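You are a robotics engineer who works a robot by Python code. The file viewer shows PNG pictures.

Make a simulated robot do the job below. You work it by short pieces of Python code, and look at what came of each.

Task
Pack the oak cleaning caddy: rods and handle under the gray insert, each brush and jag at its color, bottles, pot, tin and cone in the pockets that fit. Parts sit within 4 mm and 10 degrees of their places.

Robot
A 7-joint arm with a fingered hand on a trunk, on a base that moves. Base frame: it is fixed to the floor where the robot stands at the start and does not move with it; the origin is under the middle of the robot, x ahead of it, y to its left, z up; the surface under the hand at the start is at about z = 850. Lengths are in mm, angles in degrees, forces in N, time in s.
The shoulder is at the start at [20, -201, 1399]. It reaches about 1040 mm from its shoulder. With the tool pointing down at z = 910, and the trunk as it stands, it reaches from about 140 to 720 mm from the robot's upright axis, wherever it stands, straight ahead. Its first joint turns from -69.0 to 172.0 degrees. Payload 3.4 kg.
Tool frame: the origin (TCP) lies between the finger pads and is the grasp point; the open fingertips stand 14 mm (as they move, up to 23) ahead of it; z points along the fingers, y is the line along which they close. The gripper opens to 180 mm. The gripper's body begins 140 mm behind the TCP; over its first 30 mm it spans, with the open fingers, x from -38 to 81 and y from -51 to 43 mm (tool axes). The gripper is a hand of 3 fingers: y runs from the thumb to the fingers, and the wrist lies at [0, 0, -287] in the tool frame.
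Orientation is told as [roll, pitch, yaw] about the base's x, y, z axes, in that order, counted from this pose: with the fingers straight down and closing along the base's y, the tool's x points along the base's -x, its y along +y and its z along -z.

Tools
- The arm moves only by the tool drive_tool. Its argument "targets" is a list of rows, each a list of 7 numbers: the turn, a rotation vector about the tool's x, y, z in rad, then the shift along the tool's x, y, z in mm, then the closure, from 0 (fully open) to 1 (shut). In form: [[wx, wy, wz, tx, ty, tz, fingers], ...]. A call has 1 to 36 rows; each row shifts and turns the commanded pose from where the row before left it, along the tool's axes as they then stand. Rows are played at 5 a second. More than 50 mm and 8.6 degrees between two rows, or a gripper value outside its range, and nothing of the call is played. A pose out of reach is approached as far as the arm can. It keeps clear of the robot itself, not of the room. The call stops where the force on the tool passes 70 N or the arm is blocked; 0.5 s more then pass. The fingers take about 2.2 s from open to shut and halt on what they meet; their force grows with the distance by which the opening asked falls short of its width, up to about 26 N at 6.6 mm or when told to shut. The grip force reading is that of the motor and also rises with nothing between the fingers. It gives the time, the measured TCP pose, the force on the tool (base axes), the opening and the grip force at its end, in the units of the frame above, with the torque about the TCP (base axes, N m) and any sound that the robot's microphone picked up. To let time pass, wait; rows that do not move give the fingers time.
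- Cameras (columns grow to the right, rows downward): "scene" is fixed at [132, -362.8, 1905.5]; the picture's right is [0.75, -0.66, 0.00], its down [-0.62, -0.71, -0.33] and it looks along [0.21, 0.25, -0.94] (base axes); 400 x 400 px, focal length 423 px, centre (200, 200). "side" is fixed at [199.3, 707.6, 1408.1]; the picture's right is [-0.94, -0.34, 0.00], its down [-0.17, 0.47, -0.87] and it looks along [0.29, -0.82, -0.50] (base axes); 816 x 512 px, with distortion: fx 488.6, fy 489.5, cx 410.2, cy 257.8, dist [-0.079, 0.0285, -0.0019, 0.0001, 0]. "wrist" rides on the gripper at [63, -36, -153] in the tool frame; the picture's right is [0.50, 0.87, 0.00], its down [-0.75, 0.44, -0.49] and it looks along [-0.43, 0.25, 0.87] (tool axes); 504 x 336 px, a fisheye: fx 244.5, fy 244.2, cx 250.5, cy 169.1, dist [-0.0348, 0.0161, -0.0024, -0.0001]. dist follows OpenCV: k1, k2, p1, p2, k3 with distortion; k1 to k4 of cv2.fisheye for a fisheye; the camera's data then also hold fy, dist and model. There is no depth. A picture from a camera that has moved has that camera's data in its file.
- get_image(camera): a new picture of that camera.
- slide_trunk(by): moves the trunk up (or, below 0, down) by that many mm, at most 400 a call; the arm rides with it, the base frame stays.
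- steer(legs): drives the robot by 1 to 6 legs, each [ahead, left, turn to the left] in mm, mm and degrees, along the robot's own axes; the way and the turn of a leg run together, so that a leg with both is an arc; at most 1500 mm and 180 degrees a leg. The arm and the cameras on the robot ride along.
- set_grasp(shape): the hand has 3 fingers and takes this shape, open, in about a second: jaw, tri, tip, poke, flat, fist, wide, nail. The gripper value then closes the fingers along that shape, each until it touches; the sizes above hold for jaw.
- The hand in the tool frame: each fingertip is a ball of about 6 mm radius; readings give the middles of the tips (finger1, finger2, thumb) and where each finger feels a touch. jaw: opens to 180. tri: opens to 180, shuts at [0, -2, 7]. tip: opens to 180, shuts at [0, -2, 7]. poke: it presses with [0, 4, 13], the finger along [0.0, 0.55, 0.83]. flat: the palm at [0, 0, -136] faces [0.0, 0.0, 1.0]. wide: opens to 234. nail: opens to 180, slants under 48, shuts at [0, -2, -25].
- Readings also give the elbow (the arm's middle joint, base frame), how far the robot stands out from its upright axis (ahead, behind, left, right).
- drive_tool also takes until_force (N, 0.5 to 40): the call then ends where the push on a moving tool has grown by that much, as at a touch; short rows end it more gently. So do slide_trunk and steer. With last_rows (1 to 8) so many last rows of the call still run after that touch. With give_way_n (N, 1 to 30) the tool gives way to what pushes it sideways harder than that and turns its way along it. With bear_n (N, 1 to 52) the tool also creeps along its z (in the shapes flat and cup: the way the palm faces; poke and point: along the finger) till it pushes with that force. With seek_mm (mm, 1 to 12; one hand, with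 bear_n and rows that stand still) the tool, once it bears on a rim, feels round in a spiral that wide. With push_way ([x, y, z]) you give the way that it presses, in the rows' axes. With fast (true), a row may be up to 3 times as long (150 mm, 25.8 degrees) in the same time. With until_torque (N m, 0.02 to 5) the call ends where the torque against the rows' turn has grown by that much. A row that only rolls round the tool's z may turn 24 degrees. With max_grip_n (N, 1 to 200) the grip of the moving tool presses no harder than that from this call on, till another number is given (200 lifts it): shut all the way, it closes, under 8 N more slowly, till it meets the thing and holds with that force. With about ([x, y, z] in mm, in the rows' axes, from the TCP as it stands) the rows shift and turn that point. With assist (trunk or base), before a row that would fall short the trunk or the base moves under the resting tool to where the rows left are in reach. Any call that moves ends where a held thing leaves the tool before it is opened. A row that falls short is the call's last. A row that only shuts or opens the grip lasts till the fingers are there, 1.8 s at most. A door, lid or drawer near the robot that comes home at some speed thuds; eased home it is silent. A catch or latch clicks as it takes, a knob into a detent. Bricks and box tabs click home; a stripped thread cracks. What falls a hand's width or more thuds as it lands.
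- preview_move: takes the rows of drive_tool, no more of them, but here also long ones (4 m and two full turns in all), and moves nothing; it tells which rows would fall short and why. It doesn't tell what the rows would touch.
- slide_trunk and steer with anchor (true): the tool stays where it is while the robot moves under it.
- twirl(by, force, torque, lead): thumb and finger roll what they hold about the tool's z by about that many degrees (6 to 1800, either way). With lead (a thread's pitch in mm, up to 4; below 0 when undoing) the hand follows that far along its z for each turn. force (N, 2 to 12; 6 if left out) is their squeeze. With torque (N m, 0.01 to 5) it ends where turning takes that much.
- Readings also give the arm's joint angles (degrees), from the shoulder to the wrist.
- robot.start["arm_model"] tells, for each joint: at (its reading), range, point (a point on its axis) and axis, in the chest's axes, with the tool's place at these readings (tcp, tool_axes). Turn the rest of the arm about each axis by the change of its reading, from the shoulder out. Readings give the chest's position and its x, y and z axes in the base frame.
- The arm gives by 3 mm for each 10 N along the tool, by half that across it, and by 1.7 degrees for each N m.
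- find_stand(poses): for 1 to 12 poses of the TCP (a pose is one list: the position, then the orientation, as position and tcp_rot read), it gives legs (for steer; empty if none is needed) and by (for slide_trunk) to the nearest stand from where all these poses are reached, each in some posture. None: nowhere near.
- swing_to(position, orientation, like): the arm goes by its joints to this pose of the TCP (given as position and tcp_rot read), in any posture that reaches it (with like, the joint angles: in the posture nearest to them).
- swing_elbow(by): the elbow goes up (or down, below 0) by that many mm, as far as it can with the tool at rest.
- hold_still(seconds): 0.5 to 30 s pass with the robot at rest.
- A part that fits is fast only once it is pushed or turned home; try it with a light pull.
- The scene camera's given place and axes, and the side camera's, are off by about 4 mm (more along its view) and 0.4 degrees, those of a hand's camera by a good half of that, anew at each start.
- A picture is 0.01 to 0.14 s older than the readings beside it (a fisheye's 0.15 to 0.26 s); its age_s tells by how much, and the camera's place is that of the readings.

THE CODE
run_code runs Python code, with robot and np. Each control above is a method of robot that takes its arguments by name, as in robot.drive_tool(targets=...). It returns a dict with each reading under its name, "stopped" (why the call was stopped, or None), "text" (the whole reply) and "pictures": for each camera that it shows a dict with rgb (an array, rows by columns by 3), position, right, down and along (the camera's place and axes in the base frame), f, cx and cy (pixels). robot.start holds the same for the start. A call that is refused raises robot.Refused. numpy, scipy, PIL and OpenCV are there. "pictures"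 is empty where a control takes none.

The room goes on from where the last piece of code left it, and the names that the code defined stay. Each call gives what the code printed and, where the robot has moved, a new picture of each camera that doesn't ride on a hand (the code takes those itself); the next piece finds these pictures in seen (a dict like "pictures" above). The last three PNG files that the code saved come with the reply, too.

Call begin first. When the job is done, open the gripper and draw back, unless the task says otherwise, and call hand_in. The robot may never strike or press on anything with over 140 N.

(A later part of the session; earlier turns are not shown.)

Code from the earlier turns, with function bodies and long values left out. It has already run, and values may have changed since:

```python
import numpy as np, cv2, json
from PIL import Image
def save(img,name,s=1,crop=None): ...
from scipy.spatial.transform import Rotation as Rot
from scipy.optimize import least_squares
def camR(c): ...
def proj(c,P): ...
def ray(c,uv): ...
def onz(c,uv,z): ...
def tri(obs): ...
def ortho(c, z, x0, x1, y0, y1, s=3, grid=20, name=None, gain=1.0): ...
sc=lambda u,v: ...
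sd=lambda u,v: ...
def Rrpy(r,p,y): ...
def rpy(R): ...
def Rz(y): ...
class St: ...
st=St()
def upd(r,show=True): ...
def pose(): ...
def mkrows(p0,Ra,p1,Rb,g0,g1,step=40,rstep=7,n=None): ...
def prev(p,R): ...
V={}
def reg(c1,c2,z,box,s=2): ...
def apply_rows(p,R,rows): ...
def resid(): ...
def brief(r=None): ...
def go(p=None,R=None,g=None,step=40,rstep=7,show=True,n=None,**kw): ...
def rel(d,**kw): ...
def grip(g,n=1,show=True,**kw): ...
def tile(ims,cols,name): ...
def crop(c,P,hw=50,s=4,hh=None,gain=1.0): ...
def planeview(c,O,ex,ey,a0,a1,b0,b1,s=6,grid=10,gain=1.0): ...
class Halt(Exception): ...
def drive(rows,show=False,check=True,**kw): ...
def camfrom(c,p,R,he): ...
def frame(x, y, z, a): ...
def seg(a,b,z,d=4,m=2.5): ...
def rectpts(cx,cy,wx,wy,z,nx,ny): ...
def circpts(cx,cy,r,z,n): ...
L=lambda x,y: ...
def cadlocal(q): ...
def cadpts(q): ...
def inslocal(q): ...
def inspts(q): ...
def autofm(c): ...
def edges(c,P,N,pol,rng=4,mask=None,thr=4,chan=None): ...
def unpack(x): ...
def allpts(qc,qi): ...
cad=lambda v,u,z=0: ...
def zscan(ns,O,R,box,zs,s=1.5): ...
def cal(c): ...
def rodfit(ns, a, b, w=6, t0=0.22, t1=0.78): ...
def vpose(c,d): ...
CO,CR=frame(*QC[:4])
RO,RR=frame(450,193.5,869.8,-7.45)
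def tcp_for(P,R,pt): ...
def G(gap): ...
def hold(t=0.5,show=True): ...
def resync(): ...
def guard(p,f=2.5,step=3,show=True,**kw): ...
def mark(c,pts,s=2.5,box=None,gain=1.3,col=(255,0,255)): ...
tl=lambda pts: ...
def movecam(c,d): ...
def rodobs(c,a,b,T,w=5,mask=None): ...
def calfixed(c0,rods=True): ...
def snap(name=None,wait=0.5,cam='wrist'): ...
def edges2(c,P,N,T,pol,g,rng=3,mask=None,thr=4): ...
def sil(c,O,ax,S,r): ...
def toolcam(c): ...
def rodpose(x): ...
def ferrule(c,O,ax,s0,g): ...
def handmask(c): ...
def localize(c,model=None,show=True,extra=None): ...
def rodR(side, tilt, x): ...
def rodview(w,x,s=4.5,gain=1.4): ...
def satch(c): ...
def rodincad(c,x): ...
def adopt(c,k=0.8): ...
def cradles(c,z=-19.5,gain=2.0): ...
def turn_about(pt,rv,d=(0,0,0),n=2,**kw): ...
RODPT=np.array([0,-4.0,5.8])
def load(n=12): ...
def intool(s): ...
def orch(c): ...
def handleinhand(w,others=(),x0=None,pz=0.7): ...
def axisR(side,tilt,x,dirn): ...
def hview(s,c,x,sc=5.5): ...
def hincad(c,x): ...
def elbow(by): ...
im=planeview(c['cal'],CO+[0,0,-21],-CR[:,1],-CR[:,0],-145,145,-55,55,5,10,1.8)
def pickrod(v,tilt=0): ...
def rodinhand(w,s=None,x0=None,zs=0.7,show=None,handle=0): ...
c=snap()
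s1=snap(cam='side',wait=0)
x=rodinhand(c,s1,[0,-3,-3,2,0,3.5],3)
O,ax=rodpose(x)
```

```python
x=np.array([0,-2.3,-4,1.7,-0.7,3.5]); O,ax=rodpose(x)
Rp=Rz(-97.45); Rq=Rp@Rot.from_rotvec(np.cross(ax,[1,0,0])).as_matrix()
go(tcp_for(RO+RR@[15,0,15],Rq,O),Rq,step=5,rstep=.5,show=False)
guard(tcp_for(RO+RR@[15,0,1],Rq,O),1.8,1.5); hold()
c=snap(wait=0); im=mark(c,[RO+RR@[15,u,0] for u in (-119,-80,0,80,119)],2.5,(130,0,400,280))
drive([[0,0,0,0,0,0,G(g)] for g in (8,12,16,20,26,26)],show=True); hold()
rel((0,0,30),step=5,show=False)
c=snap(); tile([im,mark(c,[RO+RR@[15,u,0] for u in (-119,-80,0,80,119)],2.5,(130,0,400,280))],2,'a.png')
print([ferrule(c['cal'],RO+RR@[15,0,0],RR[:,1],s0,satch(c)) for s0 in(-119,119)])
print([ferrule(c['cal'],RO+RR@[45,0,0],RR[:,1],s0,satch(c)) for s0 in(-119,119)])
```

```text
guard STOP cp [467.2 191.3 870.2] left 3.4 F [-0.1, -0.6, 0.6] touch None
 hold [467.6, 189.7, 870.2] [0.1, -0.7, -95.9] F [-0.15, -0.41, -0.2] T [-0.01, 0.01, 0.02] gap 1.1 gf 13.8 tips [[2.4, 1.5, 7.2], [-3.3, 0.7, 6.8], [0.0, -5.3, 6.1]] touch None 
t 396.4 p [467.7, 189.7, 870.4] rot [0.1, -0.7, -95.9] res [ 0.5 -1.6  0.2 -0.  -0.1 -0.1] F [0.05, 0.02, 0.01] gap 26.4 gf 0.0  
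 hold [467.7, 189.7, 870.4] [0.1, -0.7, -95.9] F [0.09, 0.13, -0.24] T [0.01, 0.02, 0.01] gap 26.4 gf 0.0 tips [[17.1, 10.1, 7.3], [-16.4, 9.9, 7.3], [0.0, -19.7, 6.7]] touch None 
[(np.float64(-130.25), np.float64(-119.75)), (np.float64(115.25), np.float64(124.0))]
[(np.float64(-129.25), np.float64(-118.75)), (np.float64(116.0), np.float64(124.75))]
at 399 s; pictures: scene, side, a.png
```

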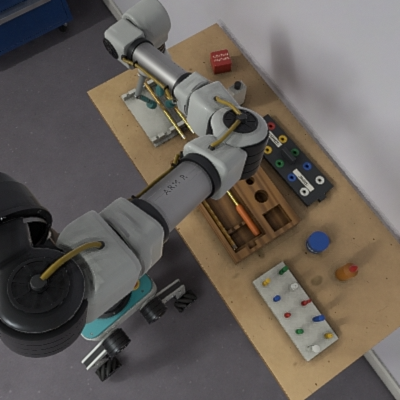

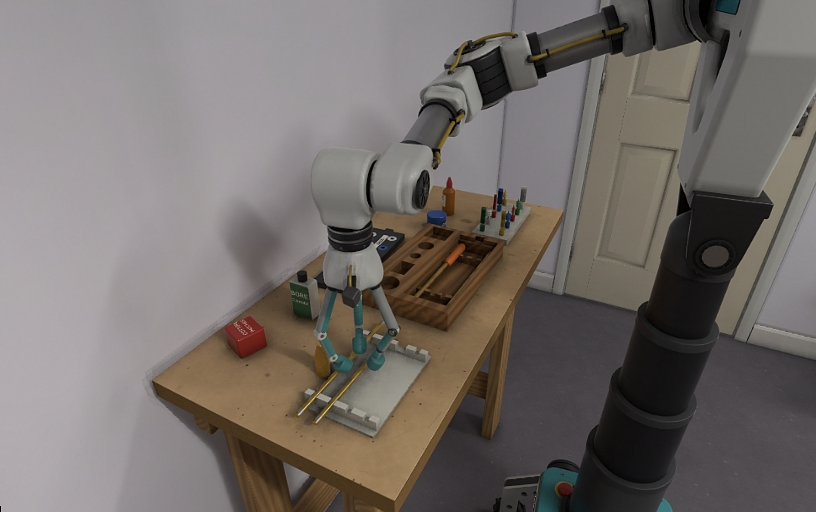

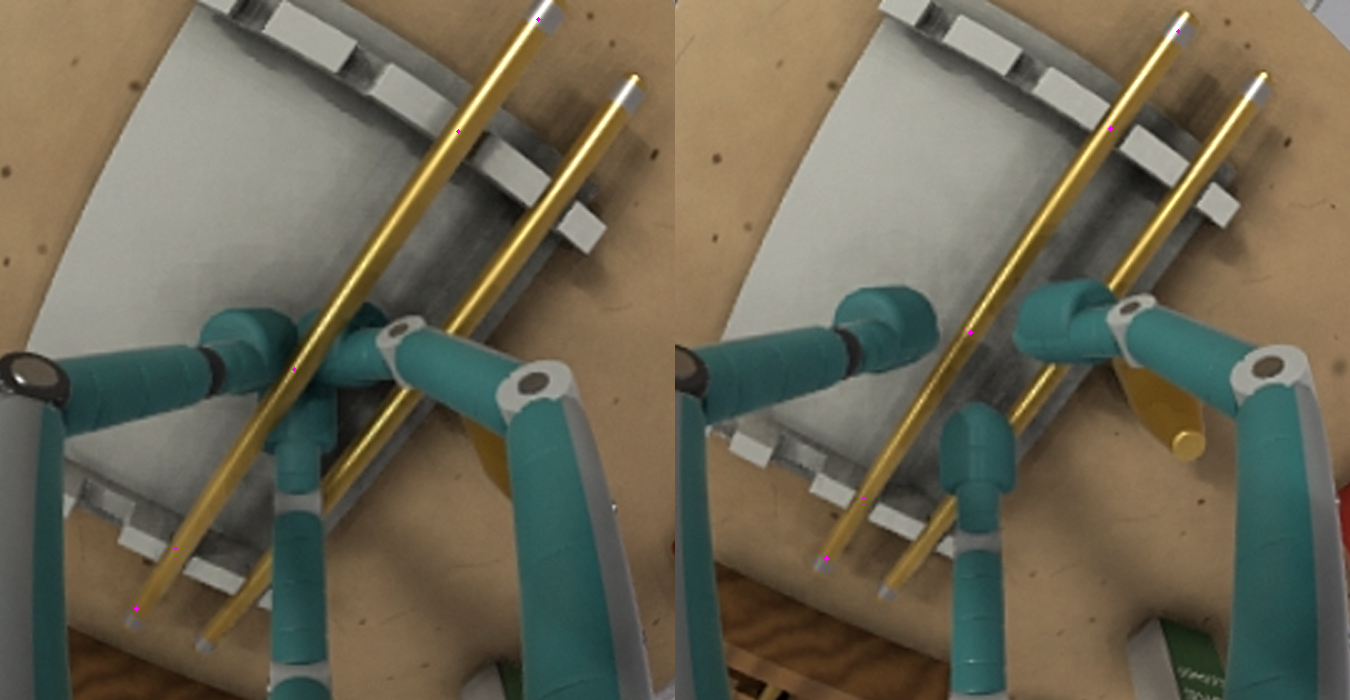

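```python
RODPT=np.array([0,-3.8,7.6])
def pickrod(v,u=0,tilt=0,high=True):
    t=np.radians(tilt); tz=np.sin(t)*RR[:,0]-np.cos(t)*np.array([0,0,1.]); tx=RR[:,1]; Rp=np.stack([tx,np.cross(tz,tx),tz],1)
    T=tcp_for(RO+RR@[v,u,0],Rp,RODPT)
    if high: go(T+[0,0,110],Rp,g=G(26),rstep=5,show=False)
    go(T-Rp[:,2]*25,Rp,show=False); c=snap('pp')
    im=mark(c,[RO+RR@[v,u,0] for u in (-119,-60,0,60,119)],2.5,(130,0,400,280))
    if guard(T,2.0,3): Image.fromarray(im).save('a.png'); raise Halt('touch')
    grip(1.0,1,max_grip_n=14,show=False); hold(1.0); r=hold(1.0)
    if r['finger_gap']<6: raise Halt('grip lost')
    rel((0,0,12),step=2,show=False); r=hold()
    if r['finger_gap']<6: raise Halt('grip lost')
    rel((0,0,30),step=8,show=False)
    c=snap('h'); s1=snap(cam='side',wait=0); hold()
    x=rodinhand(c,s1,[0,-3.6,6.5,0,0,3.5],1.0)
    tile([im,mark(s1,[st.cp+st.cR@(rodpose(x)[0]+rodpose(x)[1]*u) for u in(-125,125)],4,(280,270,450,445))],2,'a.png')
    Image.fromarray(rodview(c,x,6)).save('b.png')
    return x
xr=pickrod(15,-0.7,high=False)
```

```text
guard free cp [468.6 190.4 877.4] left 0.0 F [-0.2, 0.4, 0.4] touch None
 hold [469.7, 190.6, 876.7] [-0.1, 0.0, -97.5] F [-0.06, -0.31, -0.13] T [-0.02, 0.0, 0.0] gap 8.8 gf 13.6 tips [[2.6, 4.1, 6.6], [-4.8, 3.7, 6.4], [0.0, -10.7, 5.4]] touch [[0.4, 2.6, 6.5], None, [0.2, -8.7, 5.8]] 
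 hold [469.6, 190.6, 876.7] [-0.1, 0.0, -97.5] F [-0.07, -0.01, 0.29] T [-0.02, -0.02, 0.04] gap 8.8 gf 14.1 tips [[2.6, 4.1, 6.6], [-4.8, 3.7, 6.4], [0.0, -10.7, 5.4]] touch [[0.9, 1.6, 6.0], None, [-0.2, -8.2, 5.7]] 
 hold [468.7, 189.9, 889.0] [-0.1, 0.0, -97.5] F [-0.03, -0.12, -0.72] T [0.0, 0.0, 0.02] gap 8.8 gf 13.8 tips [[2.6, 4.1, 6.6], [-4.8, 3.7, 6.4], [0.0, -10.7, 5.4]] touch [None, None, [-0.3, -7.5, 5.6]] 
 hold [468.6, 189.1, 918.3] [-0.1, 0.0, -97.5] F [-0.01, 0.07, -1.09] T [0.01, -0.03, 0.04] gap 8.8 gf 13.7 tips [[2.6, 4.1, 6.6], [-4.8, 3.7, 6.4], [0.0, -10.7, 5.4]] touch [None, None, [-0.6, -7.9, 5.9]] 
rod in hand [-0.02 -2.77  7.63  1.8   0.64  3.4 ] [95, 40] ferrule inner edges -114.75 117.75
at 410 s; pictures: scene, side, a.png, b.png
```

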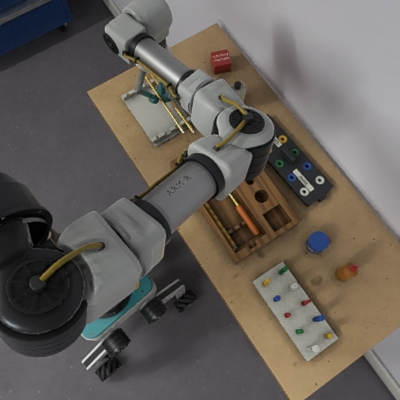

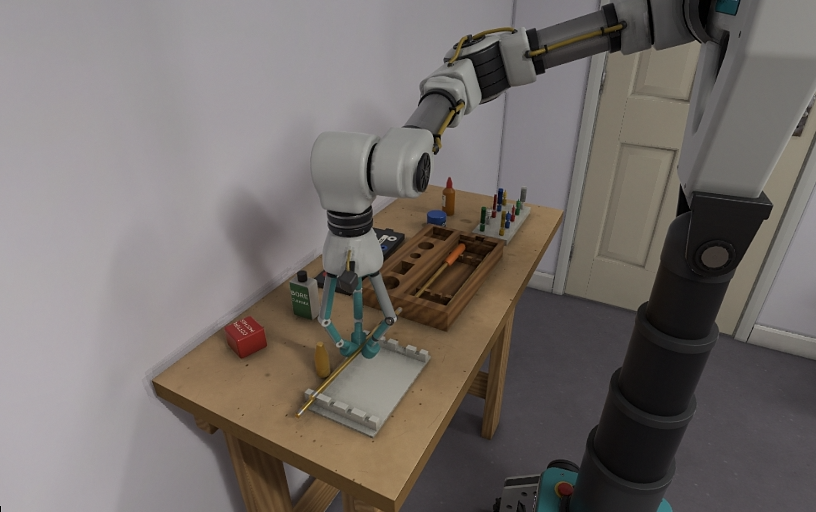

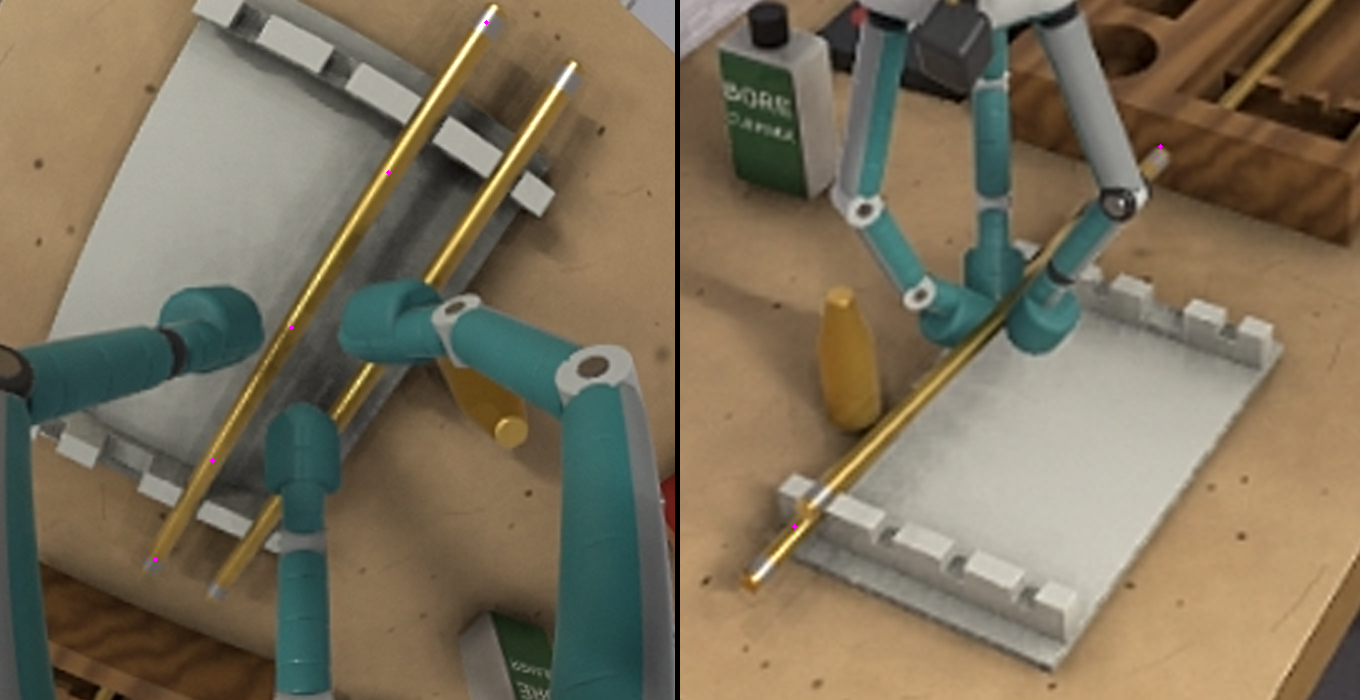

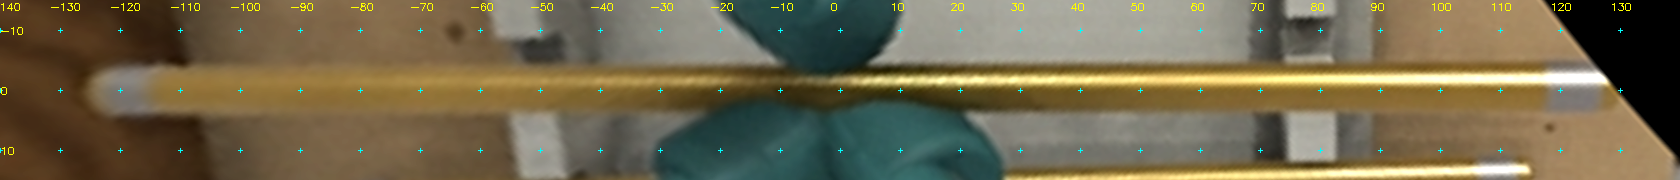

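```python
def rodinhand(w,s=None,x0=None,zs=0.7):
    cw=toolcam(w); x=np.array([0,-3.6,6.5,0,0,3.5]) if x0 is None else np.array(x0,float); xp=x.copy()
    cams=[(cw,satch(w),autofm(w),1.0)]
    for q in ([] if s is None else s if isinstance(s,list) else [s]): cams.append((intool(q),satch(q),autofm(q),0.3))
    S=np.r_[np.linspace(-110,-45,24),np.linspace(25,108,24)]
    for rng in(5,3,2,2):
        O,ax=rodpose(x); ob=[edges2(c,*sil(c,O,ax,S,x[5]),-1,g,rng*(1 if wt==1 else .5),m,2.5) for c,g,m,wt in cams]
        fr=[ferrule(cw,O,ax,s0,cams[0][1]) for s0 in(-119,119)]; fs=np.array([fr[0][1],fr[1][0]])
        fuv=proj(cw,O+fs[:,None]*ax); ft=proj(cw,O+(fs[:,None]+1)*ax)-fuv; ft/=(ft**2).sum(1)[:,None]
        def f(x):
            O,ax=rodpose(x); out=[[(x[0]-xp[0])/1.5,(x[1]-xp[1])/1.5,(x[2]-xp[2])/zs,x[3]/3,(x[4]-xp[4])/2.0,(x[5]-3.5)/.3]]
            for (c,g,m,wt),(ok,e,n) in zip(cams,ob):
                r=((proj(c,sil(c,O,ax,S,x[5])[0])-e)*n).sum(1)[ok]/.5; out.append(0.5*wt*np.sign(r)*np.sqrt(np.log1p(r*r)))
            n=cw['position']-O; n-=ax*(n@ax); n/=np.linalg.norm(n)
            if rng<5: out.append(((proj(cw,O+np.array([[-114.3],[114.3]])*ax+3.5*n)-fuv)*ft).sum(1)/np.array([.5,.3]))
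            return np.concatenate(out)
        x=least_squares(f,x).x
    print('rod in hand',x.round(2),[int(o[0].sum()) for o in ob],'ferrules',fs)
    return x
def rodincad(c,x):
    p,R=c['lp'],c['lR']; O,ax=rodpose(x)
    out=np.array([CR.T@(p+R@(O+ax*s)-CO) for s in(-80,0,80)]); print('rod in caddy frame',out.round(1).tolist()); return out
rodinhand(V['h1']); 
xr=rodinhand(V['h'])
def overslot(v,xr):
    Rq=rodR(1,0,xr)
    go(st.cp*[1,1,0]+[0,0,975],step=15,show=False)
    go(tcp_for(cad(v,0,70),Rq,xr[:3]),Rq,step=20,rstep=3,show=False)
    go(tcp_for(cad(v,0,12),Rq,xr[:3]),Rq,step=12,show=False)
    c=snap('q'); localize(c); adopt(c); xr=rodinhand(c,None,xr); rodincad(c,xr); Rq=rodR(1,0,xr)
    go(tcp_for(cad(v,0,-3),Rq,xr[:3]),Rq,step=4,rstep=.5,show=False)
    c=snap('q'); localize(c); adopt(c,.6); xr=rodinhand(c,None,xr); rodincad(c,xr)
    Image.fromarray(mark(c,[cad(vv,u,-19.5) for vv in(-34,-12,10,33) for u in(-80,80)],2.5,gain=1.8)).save('a.png')
    return xr
xr=overslot(10,xr)
```

```text
rod in hand [ 1.12 -4.02  6.18  1.12  0.9   3.5 ] [95] ferrules [-118.   115.5]
rod in hand [ 0.75 -3.02  6.42  1.4  -1.11  3.4 ] [95] ferrules [-118.25  115.25]
loc n 99 true-cmd [-1.1  -2.14 -2.88] [ 0.01  0.09 -0.08] med 0.25
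rod in hand [ 1.13 -2.74  6.7   1.9  -2.59  3.4 ] [95] ferrules [-118.25  115.25]
rod in caddy frame [[8.7, -81.9, 6.8], [9.5, -1.9, 8.8], [10.3, 78.1, 10.9]]
loc n 100 true-cmd [0.86 0.4  0.09] [-0.05  0.15  0.06] med 0.26
rod in hand [ 1.32 -2.71  6.88  1.9  -2.6   3.43] [95] ferrules [-118.25  115.25]
rod in caddy frame [[10.9, -79.3, -3.0], [10.8, 0.7, -3.1], [10.7, 80.7, -3.2]]
at 419 s; pictures: scene, side, a.png
```

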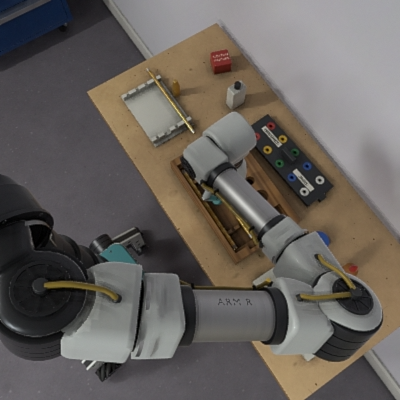

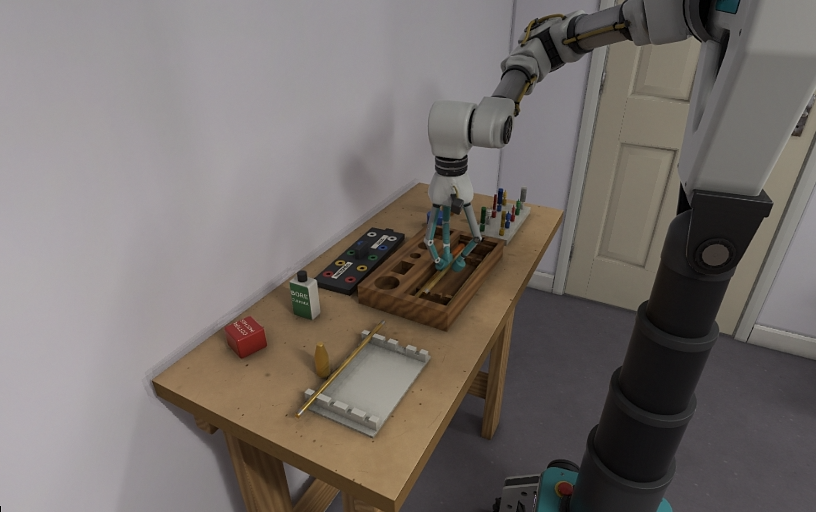

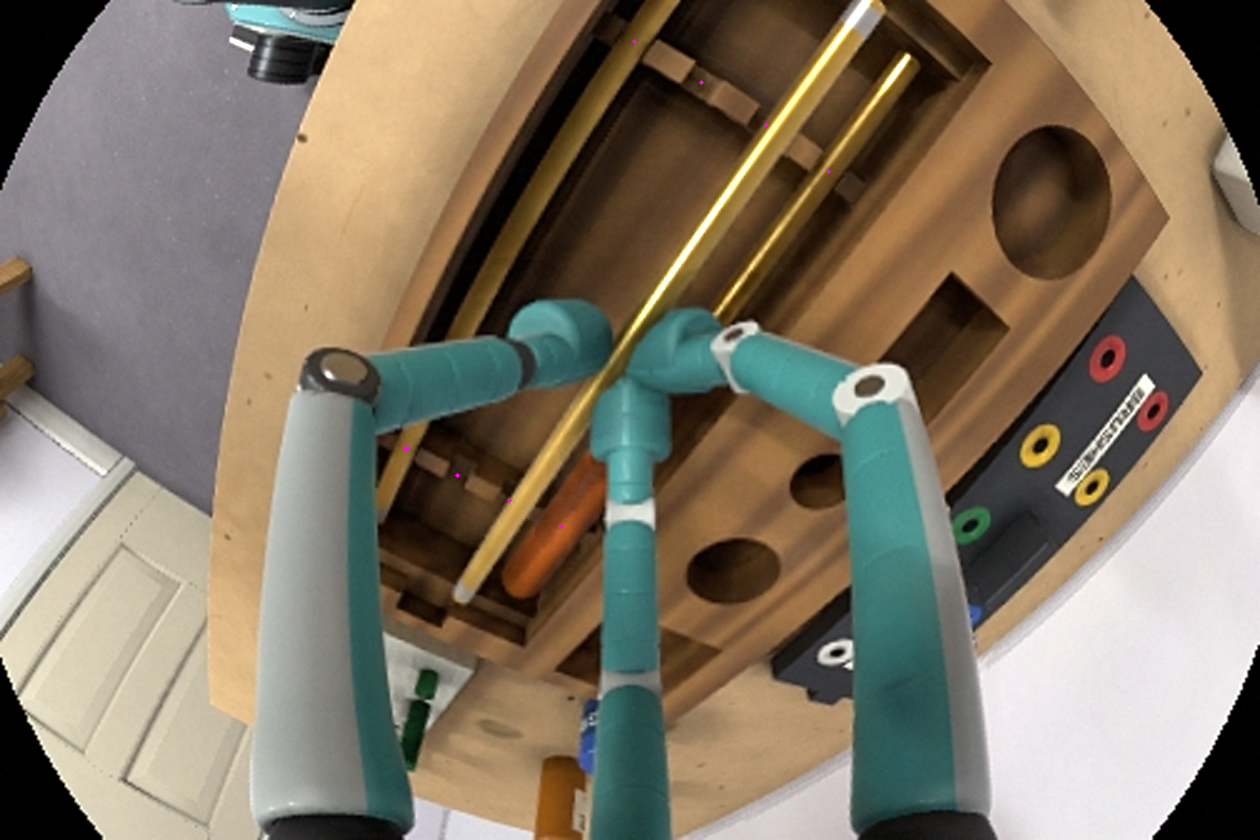

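```python
def layrod(v,xr):
    Rq=rodR(1,0,xr)
    go(tcp_for(cad(v-0.3,-0.3,-6),Rq,xr[:3]),Rq,step=3,show=False)
    s=guard(tcp_for(cad(v-0.3,-0.3,-23.5),Rq,xr[:3]),1.8,1.2); hold()
    c=snap('q',wait=0); localize(c); adopt(c,.6); x=rodinhand(c,None,xr); o=rodincad(c,x)
    Image.fromarray(mark(c,[cad(vv,u,-19.5) for vv in(-34,-12,10,33) for u in(-80,80)],2.5,gain=1.8)).save('a.png')
    return o
o=layrod(10,xr)
def releaserod():
    grip(G(18),2,show=False); hold()
    rel((0,0,12),step=3,show=False); hold()
    rel((0,0,60),step=15,show=False); grip(G(100),2,show=False)
    c=snap('q'); localize(c); adopt(c,.6)
    Image.fromarray(planeview(c['cal'],CO+[0,0,-21],-CR[:,1],-CR[:,0],-145,145,-55,55,5,10,1.8)).save('b.png')
if o[:,2].max()<-18.5: releaserod()
```

```text
guard free cp [ 411.7 -131.8  878. ] left 0.0 F [0.7, 0.0, -1.1] touch [None, None, [0.4, -8.0, 6.0]]
 hold [413.0, -129.9, 879.2] [-0.4, -2.5, -96.4] F [1.61, -0.6, -0.96] T [-0.01, 0.0, -0.02] gap 8.9 gf 14.1 tips [[2.6, 4.1, 6.6], [-4.8, 3.7, 6.4], [0.0, -10.7, 5.4]] touch [None, None, [0.8, -7.0, 5.6]] 
loc n 96 true-cmd [0.43 0.33 0.11] [-0.03  0.17  0.06] med 0.34
rod in hand [ 1.33 -2.34  6.87  2.58 -1.74  3.32] [95] ferrules [-118.25  115.25]
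rod in caddy frame [[9.6, -79.9, -22.1], [10.4, 0.1, -23.4], [11.3, 80.1, -24.6]]
 hold [413.2, -130.4, 879.3] [-0.3, -2.5, -96.4] F [0.63, 0.44, -0.23] T [0.04, -0.01, 0.03] gap 15.8 gf 0.1 tips [[7.1, 6.7, 7.3], [-9.1, 6.8, 6.2], [0.9, -11.6, 5.8]] touch [[6.4, 0.5, 6.7], None, [-0.3, -7.5, 5.3]] 
 hold [412.6, -130.9, 889.1] [-0.3, -2.5, -96.4] F [-0.4, 0.02, -0.26] T [-0.03, 0.0, 0.01] gap 18.8 gf 0.0 tips [[12.7, 8.0, 7.2], [-12.9, 8.2, 7.0], [-0.3, -15.4, 6.4]] touch None 
loc n 113 true-cmd [ 0.77  0.22 -0.28] [-0.01  0.18  0.07] med 0.23
at 431 s; pictures: scene, side, a.png, b.png
```

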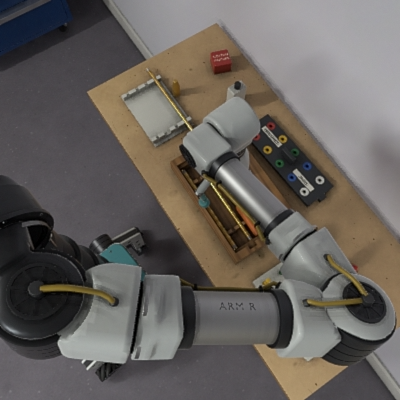

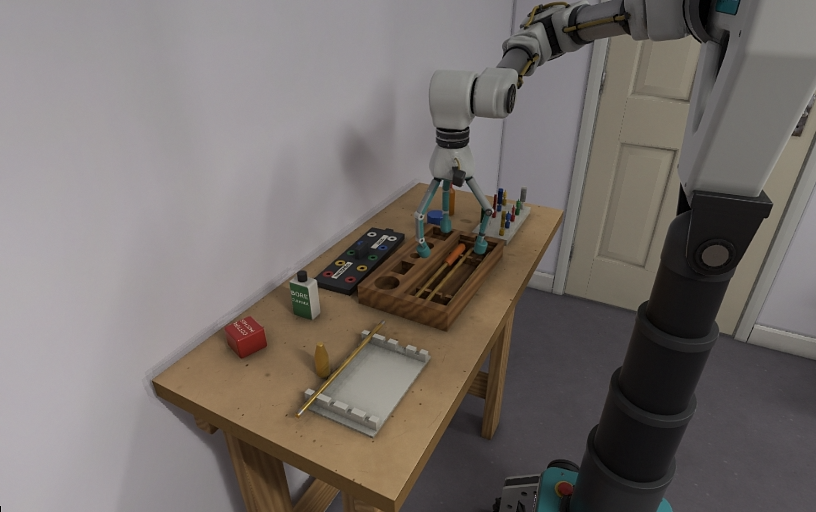

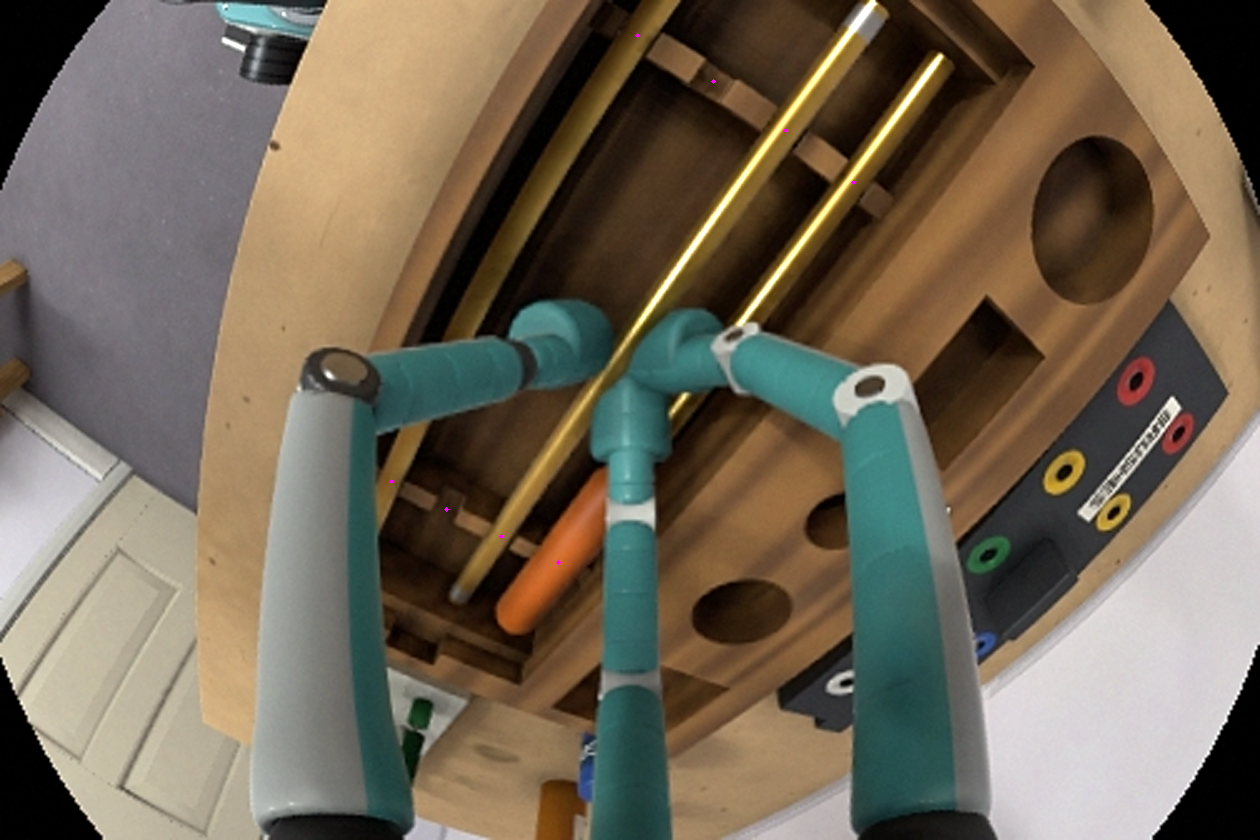

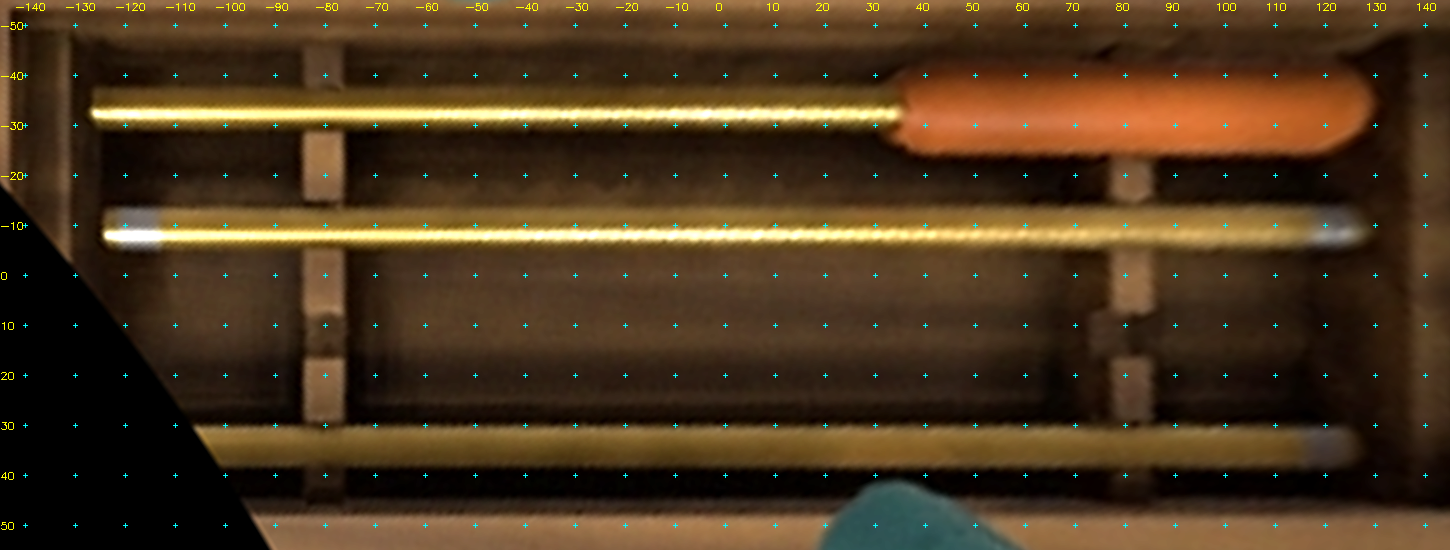

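```python
go(cad(10,100,110),show=False)
xr=pickrod(45,0,tilt=18)
```

```text
guard free cp [495.9 187.5 878.2] left 0.0 F [0.0, 0.0, 0.8] touch None
 hold [494.3, 188.0, 879.2] [17.9, -0.4, -97.1] F [0.25, 0.14, 0.46] T [0.0, -0.03, 0.02] gap 7.3 gf 13.5 tips [[3.3, 5.1, 7.5], [-4.5, 4.3, 6.0], [0.2, -10.1, 6.7]] touch [[0.9, 3.7, 7.2], None, [0.4, -7.5, 6.0]] 
 hold [494.3, 188.0, 879.2] [17.9, -0.4, -97.1] F [0.15, -0.12, 0.28] T [-0.03, -0.05, -0.01] gap 7.3 gf 13.5 tips [[3.3, 5.1, 7.5], [-4.5, 4.3, 6.0], [0.2, -10.1, 6.7]] touch [[0.5, 2.9, 7.0], None, [-0.4, -6.8, 6.9]] 
 hold [495.1, 188.2, 889.8] [17.9, -0.3, -97.1] F [-0.26, -0.24, -1.17] T [0.04, -0.01, 0.0] gap 7.1 gf 13.8 tips [[3.3, 5.1, 7.5], [-4.5, 4.3, 6.0], [0.2, -10.1, 6.7]] touch [None, None, [0.3, -7.4, 7.0]] 
 hold [495.6, 186.2, 920.9] [17.9, -0.3, -97.1] F [0.05, 0.39, -1.44] T [0.0, -0.01, -0.03] gap 7.1 gf 14.1 tips [[3.3, 5.1, 7.5], [-4.5, 4.3, 6.0], [0.2, -10.1, 6.7]] touch [None, None, [-0.1, -6.9, 6.7]] 
rod in hand [-1.59 -4.45  7.63  0.41 -2.86  3.2 ] [69, 71] ferrules [-118.25  115.  ]
at 446 s; pictures: scene, side, a.png, b.png
```

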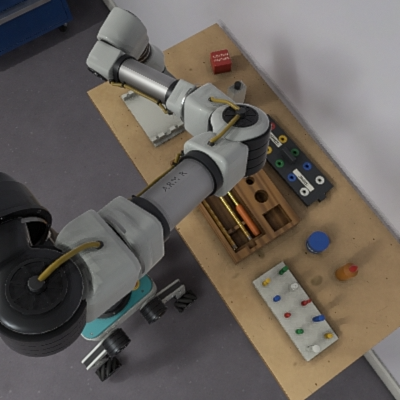

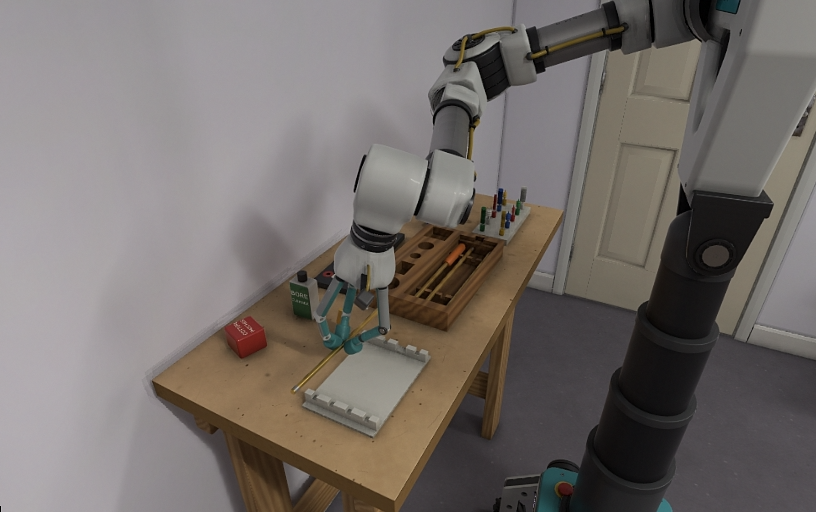

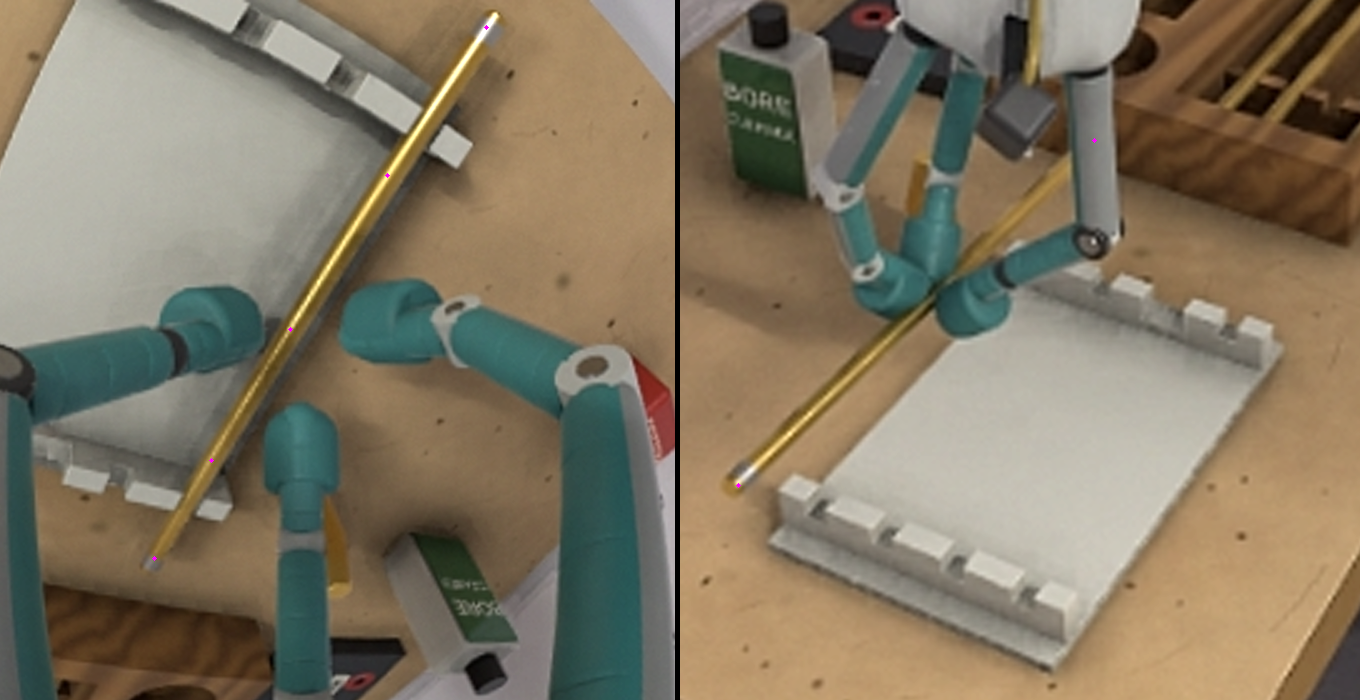

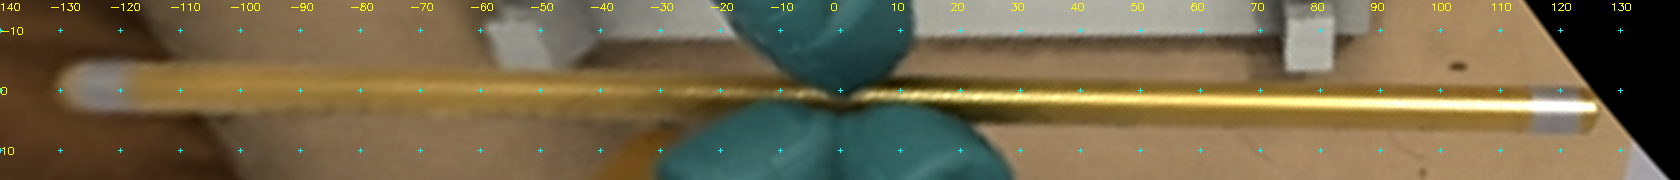

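```python
for l in st.log[-16:]: print(l.get('t'),l.get('position'),l.get('tcp_rot'),l.get('force'),l.get('finger_gap'),l.get('touch'),{k:v for k,v in l.items() if k not in robot.start and k not in('touch','mean force') and not k.startswith('joints allow')})
rel((-15,0,65),step=10,show=False)
c=snap('k1'); s1=snap(cam='side',wait=0)
save(c['rgb'],'a.png',2.5); save(s1['rgb'],'b.png',5,(230,250,440,440))
save(V['pp']['rgb'],'c.png',2.5)
```

```text
429.2 [412.9, -131.3, 950.3] [-0.3, -2.5, -96.4] [-0.2, -0.7, 0.7] 19.0 None {}
430.8 [413.0, -131.3, 950.4] [-0.3, -2.5, -96.4] [-0.2, -0.3, 0.0] 99.1 None {}
431.3 [413.0, -131.3, 950.4] [-0.3, -2.5, -96.4] [-0.1, 0.3, 0.4] 99.1 None {}
432.5 [424.6, -29.9, 1006.2] [-0.1, -2.7, -96.5] [-0.8, 0.5, -1.2] 99.1 None {}
434.5 [496.1, 188.4, 988.1] [17.9, -0.4, -97.1] [-0.3, 0.8, 0.8] 24.3 None {}
435.7 [487.6, 190.2, 903.7] [17.9, -0.4, -97.1] [-0.1, -0.4, 0.3] 25.1 None {}
436.2 [487.4, 190.0, 903.6] [17.9, -0.4, -97.1] [0.7, -0.1, 0.1] 25.1 None {}
438.4 [495.5, 188.7, 878.8] [17.9, -0.3, -97.1] [0.0, 0.0, 0.8] 25.1 None {}
439.6 [494.8, 188.1, 879.4] [17.9, -0.3, -97.1] [0.9, 0.0, 0.1] 7.9 [[5.2, 0.8, 8.9], None, [0.3, -8.1, 7.3]] {}
440.6 [494.3, 188.0, 879.2] [17.9, -0.4, -97.1] [1.0, -0.4, 0.3] 7.3 [[0.9, 3.7, 7.2], None, [0.4, -7.5, 6.0]] {}
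441.6 [494.3, 188.0, 879.2] [17.9, -0.4, -97.1] [-0.3, 0.4, 0.3] 7.3 [[0.5, 2.9, 7.0], None, [-0.4, -6.8, 6.9]] {}
443.1 [495.0, 188.4, 889.3] [17.9, -0.3, -97.1] [-0.4, 0.5, -1.2] 7.1 [None, None, [0.4, -7.3, 7.1]] {}
443.6 [495.1, 188.2, 889.8] [17.9, -0.3, -97.1] [-0.3, -0.1, -0.9] 7.1 [None, None, [0.3, -7.4, 7.0]] {}
444.9 [495.5, 186.2, 920.8] [17.9, -0.3, -97.1] [-0.5, -0.5, -1.5] 7.1 [None, None, [0.6, -6.8, 6.8]] {}
445.4 [495.7, 186.2, 921.0] [17.9, -0.3, -97.1] [1.5, 0.5, -1.0] 7.1 [None, None, [0.2, -7.5, 6.7]] {}
445.9 [495.6, 186.2, 920.9] [17.9, -0.3, -97.1] [1.0, -1.1, -1.0] 7.1 [None, None, [-0.1, -6.9, 6.7]] {}
at 448 s; pictures: scene, side, a.png, b.png, c.png
```

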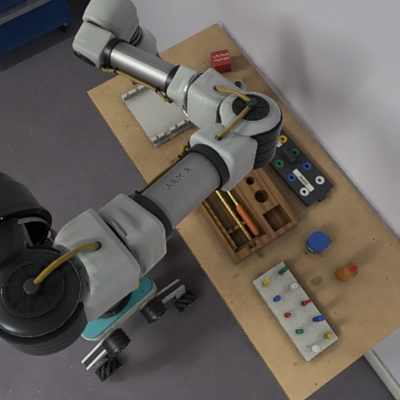

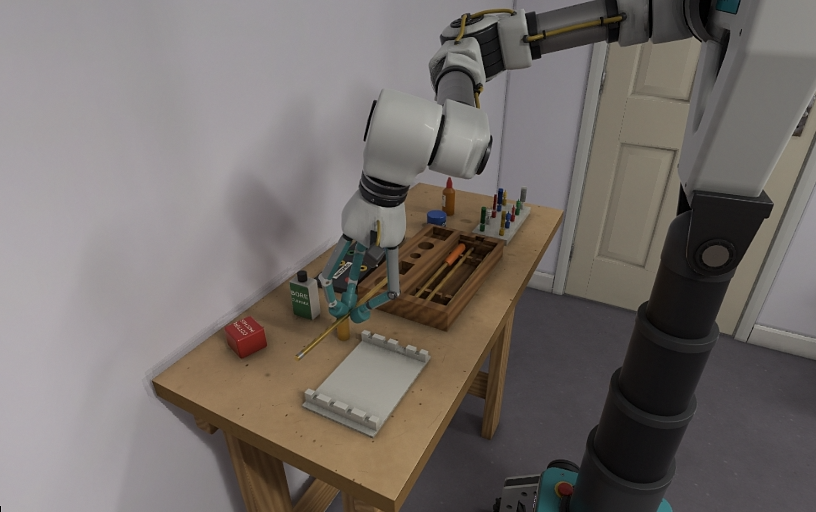

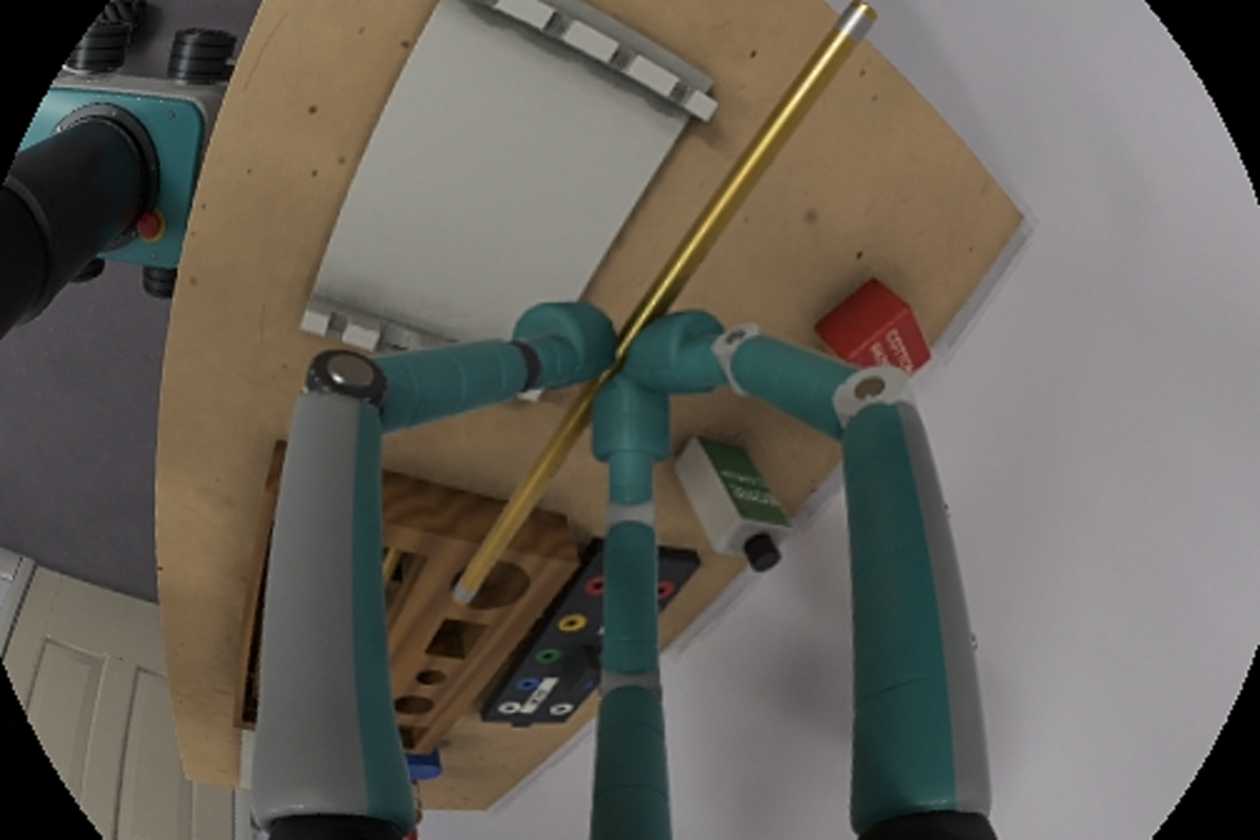

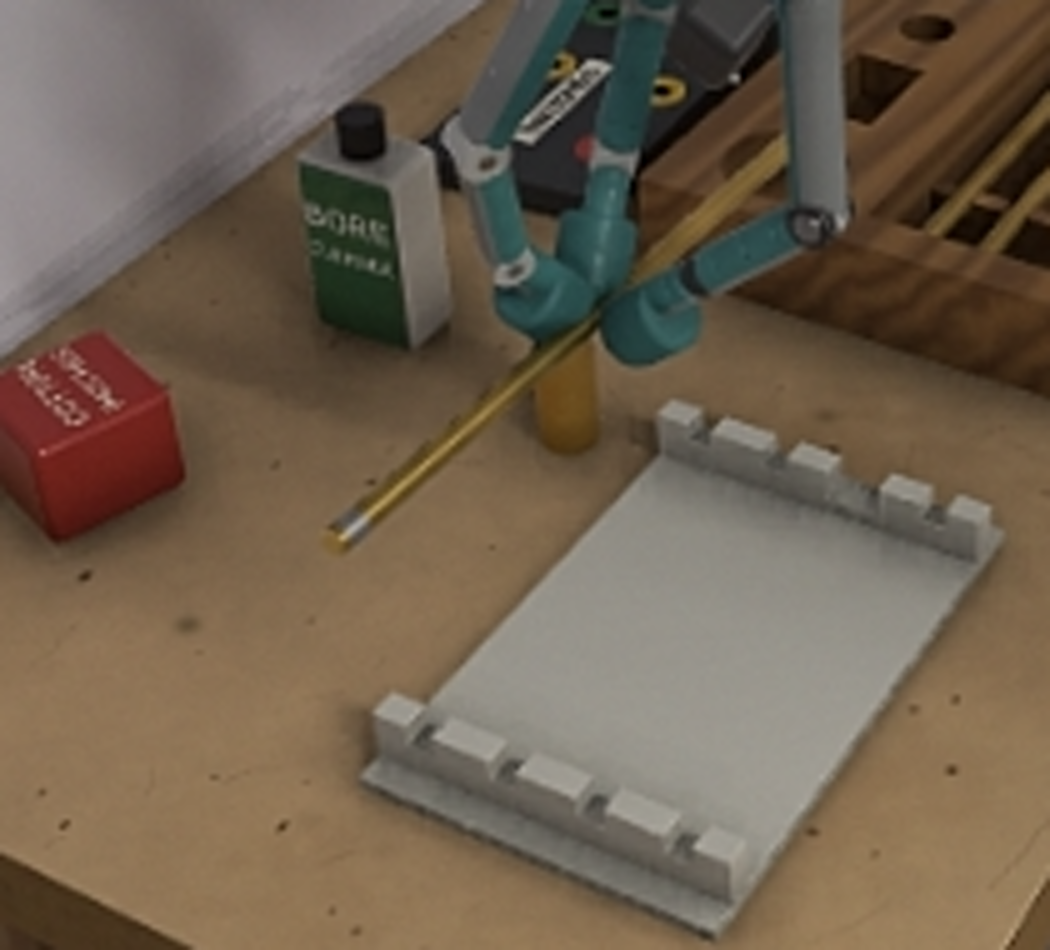

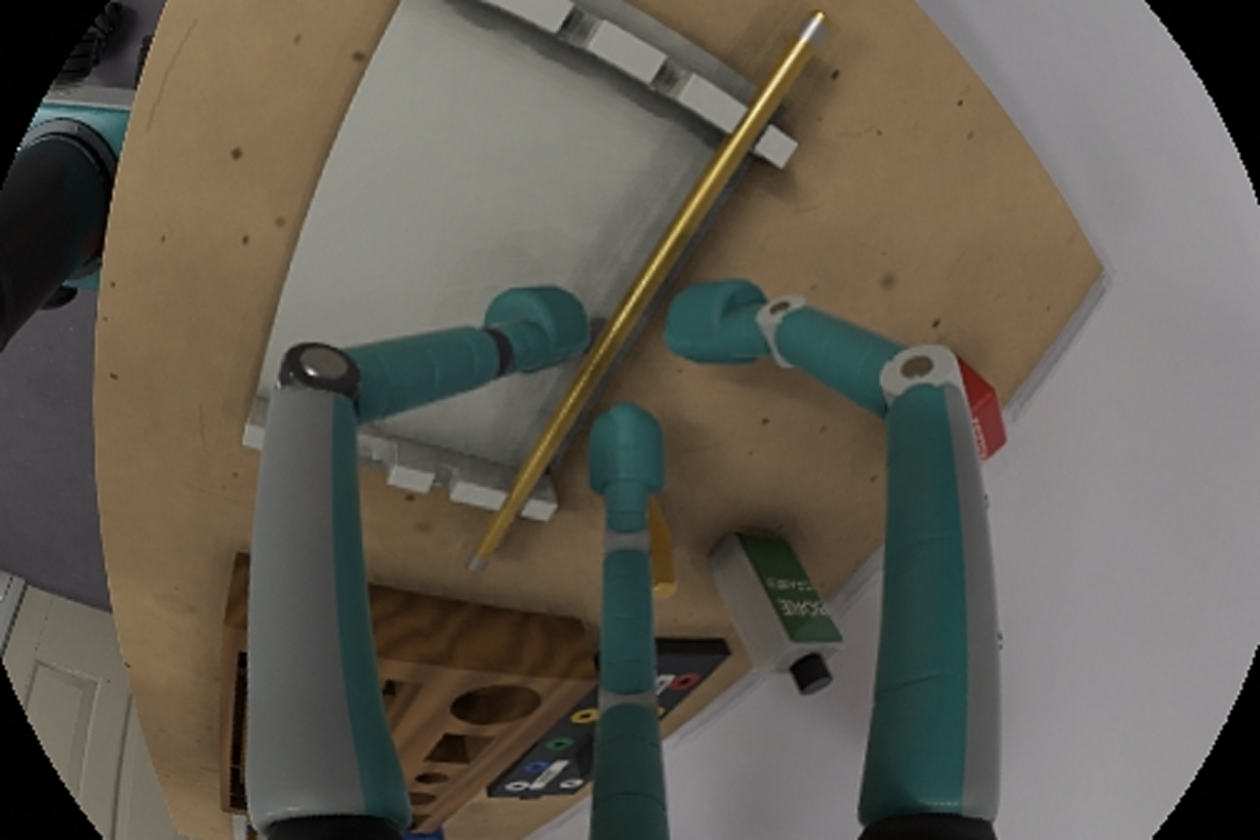

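```python
xr=rodinhand(V['k1'],None,[-1,-3.3,7,1.5,-2,3.5])
xr=overslot(-12,xr)
```

```text
rod in hand [10.38 -3.22  3.88  2.29  0.08  3.08] [88] ferrules [-118.5  116.5]
rot resync
t 452.1 p [410.2, -64.3, 970.6] rot [3.9, 0.0, -96.4] res [0. 0. 0. 0. 0. 0.] F [0.5, -0.2, 0.9] gap 0.0 gf 8.3 STOP:stopped in row 15: the held thing left the tool; the commanded pose is now the measured one {'stopped in row 15': 'the held thing left the tool; the commanded pose is now the measured one'}
Traceback (most recent call last):
  File "code64", line 3, in <module>
    xr=overslot(-12,xr)
  File "code60", line 29, in overslot
    go(tcp_for(cad(v,0,70),Rq,xr[:3]),Rq,step=20,rstep=3,show=False)
    ~~^^^^^^^^^^^^^^^^^^^^^^^^^^^^^^^^^^^^^^^^^^^^^^^^^^^^^^^^^^^^^^
  File "code7", line 33, in go
    r=drive(mkrows(st.cp,st.cR,p,R,st.g,g1,step,rstep,n),**kw)
  File "code11", line 19, in drive
    brief(r); raise Halt(r['text'])
              ^^^^^^^^^^^^^^^^^^^^^
Halt: t: 452.1
position: [410.2, -64.3, 970.6]
tcp_rot: [3.9, 0.0, -96.4]
force: [0.5, -0.2, 0.9]
torque: [-0.02, 0.06, 0.05]
finger_gap: 0.0
grip_force: 8.3
shape: jaw
fingertips: [[4.5, 2.1, 8.1], [-5.8, 3.3, 8.3], [-0.1, -6.4, 7.5]]
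joint angles: [77.3, 38.3, -103.1, 132.1, 64.3, -82.8, 103.5]
elbow: [332.4, -415.4, 1318.4]
joints allow a turn about the tool's z of: [90.0, -290.0]
trunk travel left (down, up): [-502.0, 40.0]
robot x, y, heading: [-1.5, 1.6, 0.1]
stands out: [448.0, 256.0, 237.0, 495.0]
chest position: [4.4, -6.9, 1395.9]
chest axes: [[1.0, -0.0003, -0.0045], [0.0003, 1.0, 0.0045], [0.0045, -0.0045, 1.0]]
stopped in row 15: the held thing left the tool; the commanded pose is now the measured one
at 452 s; pictures: scene, side
```

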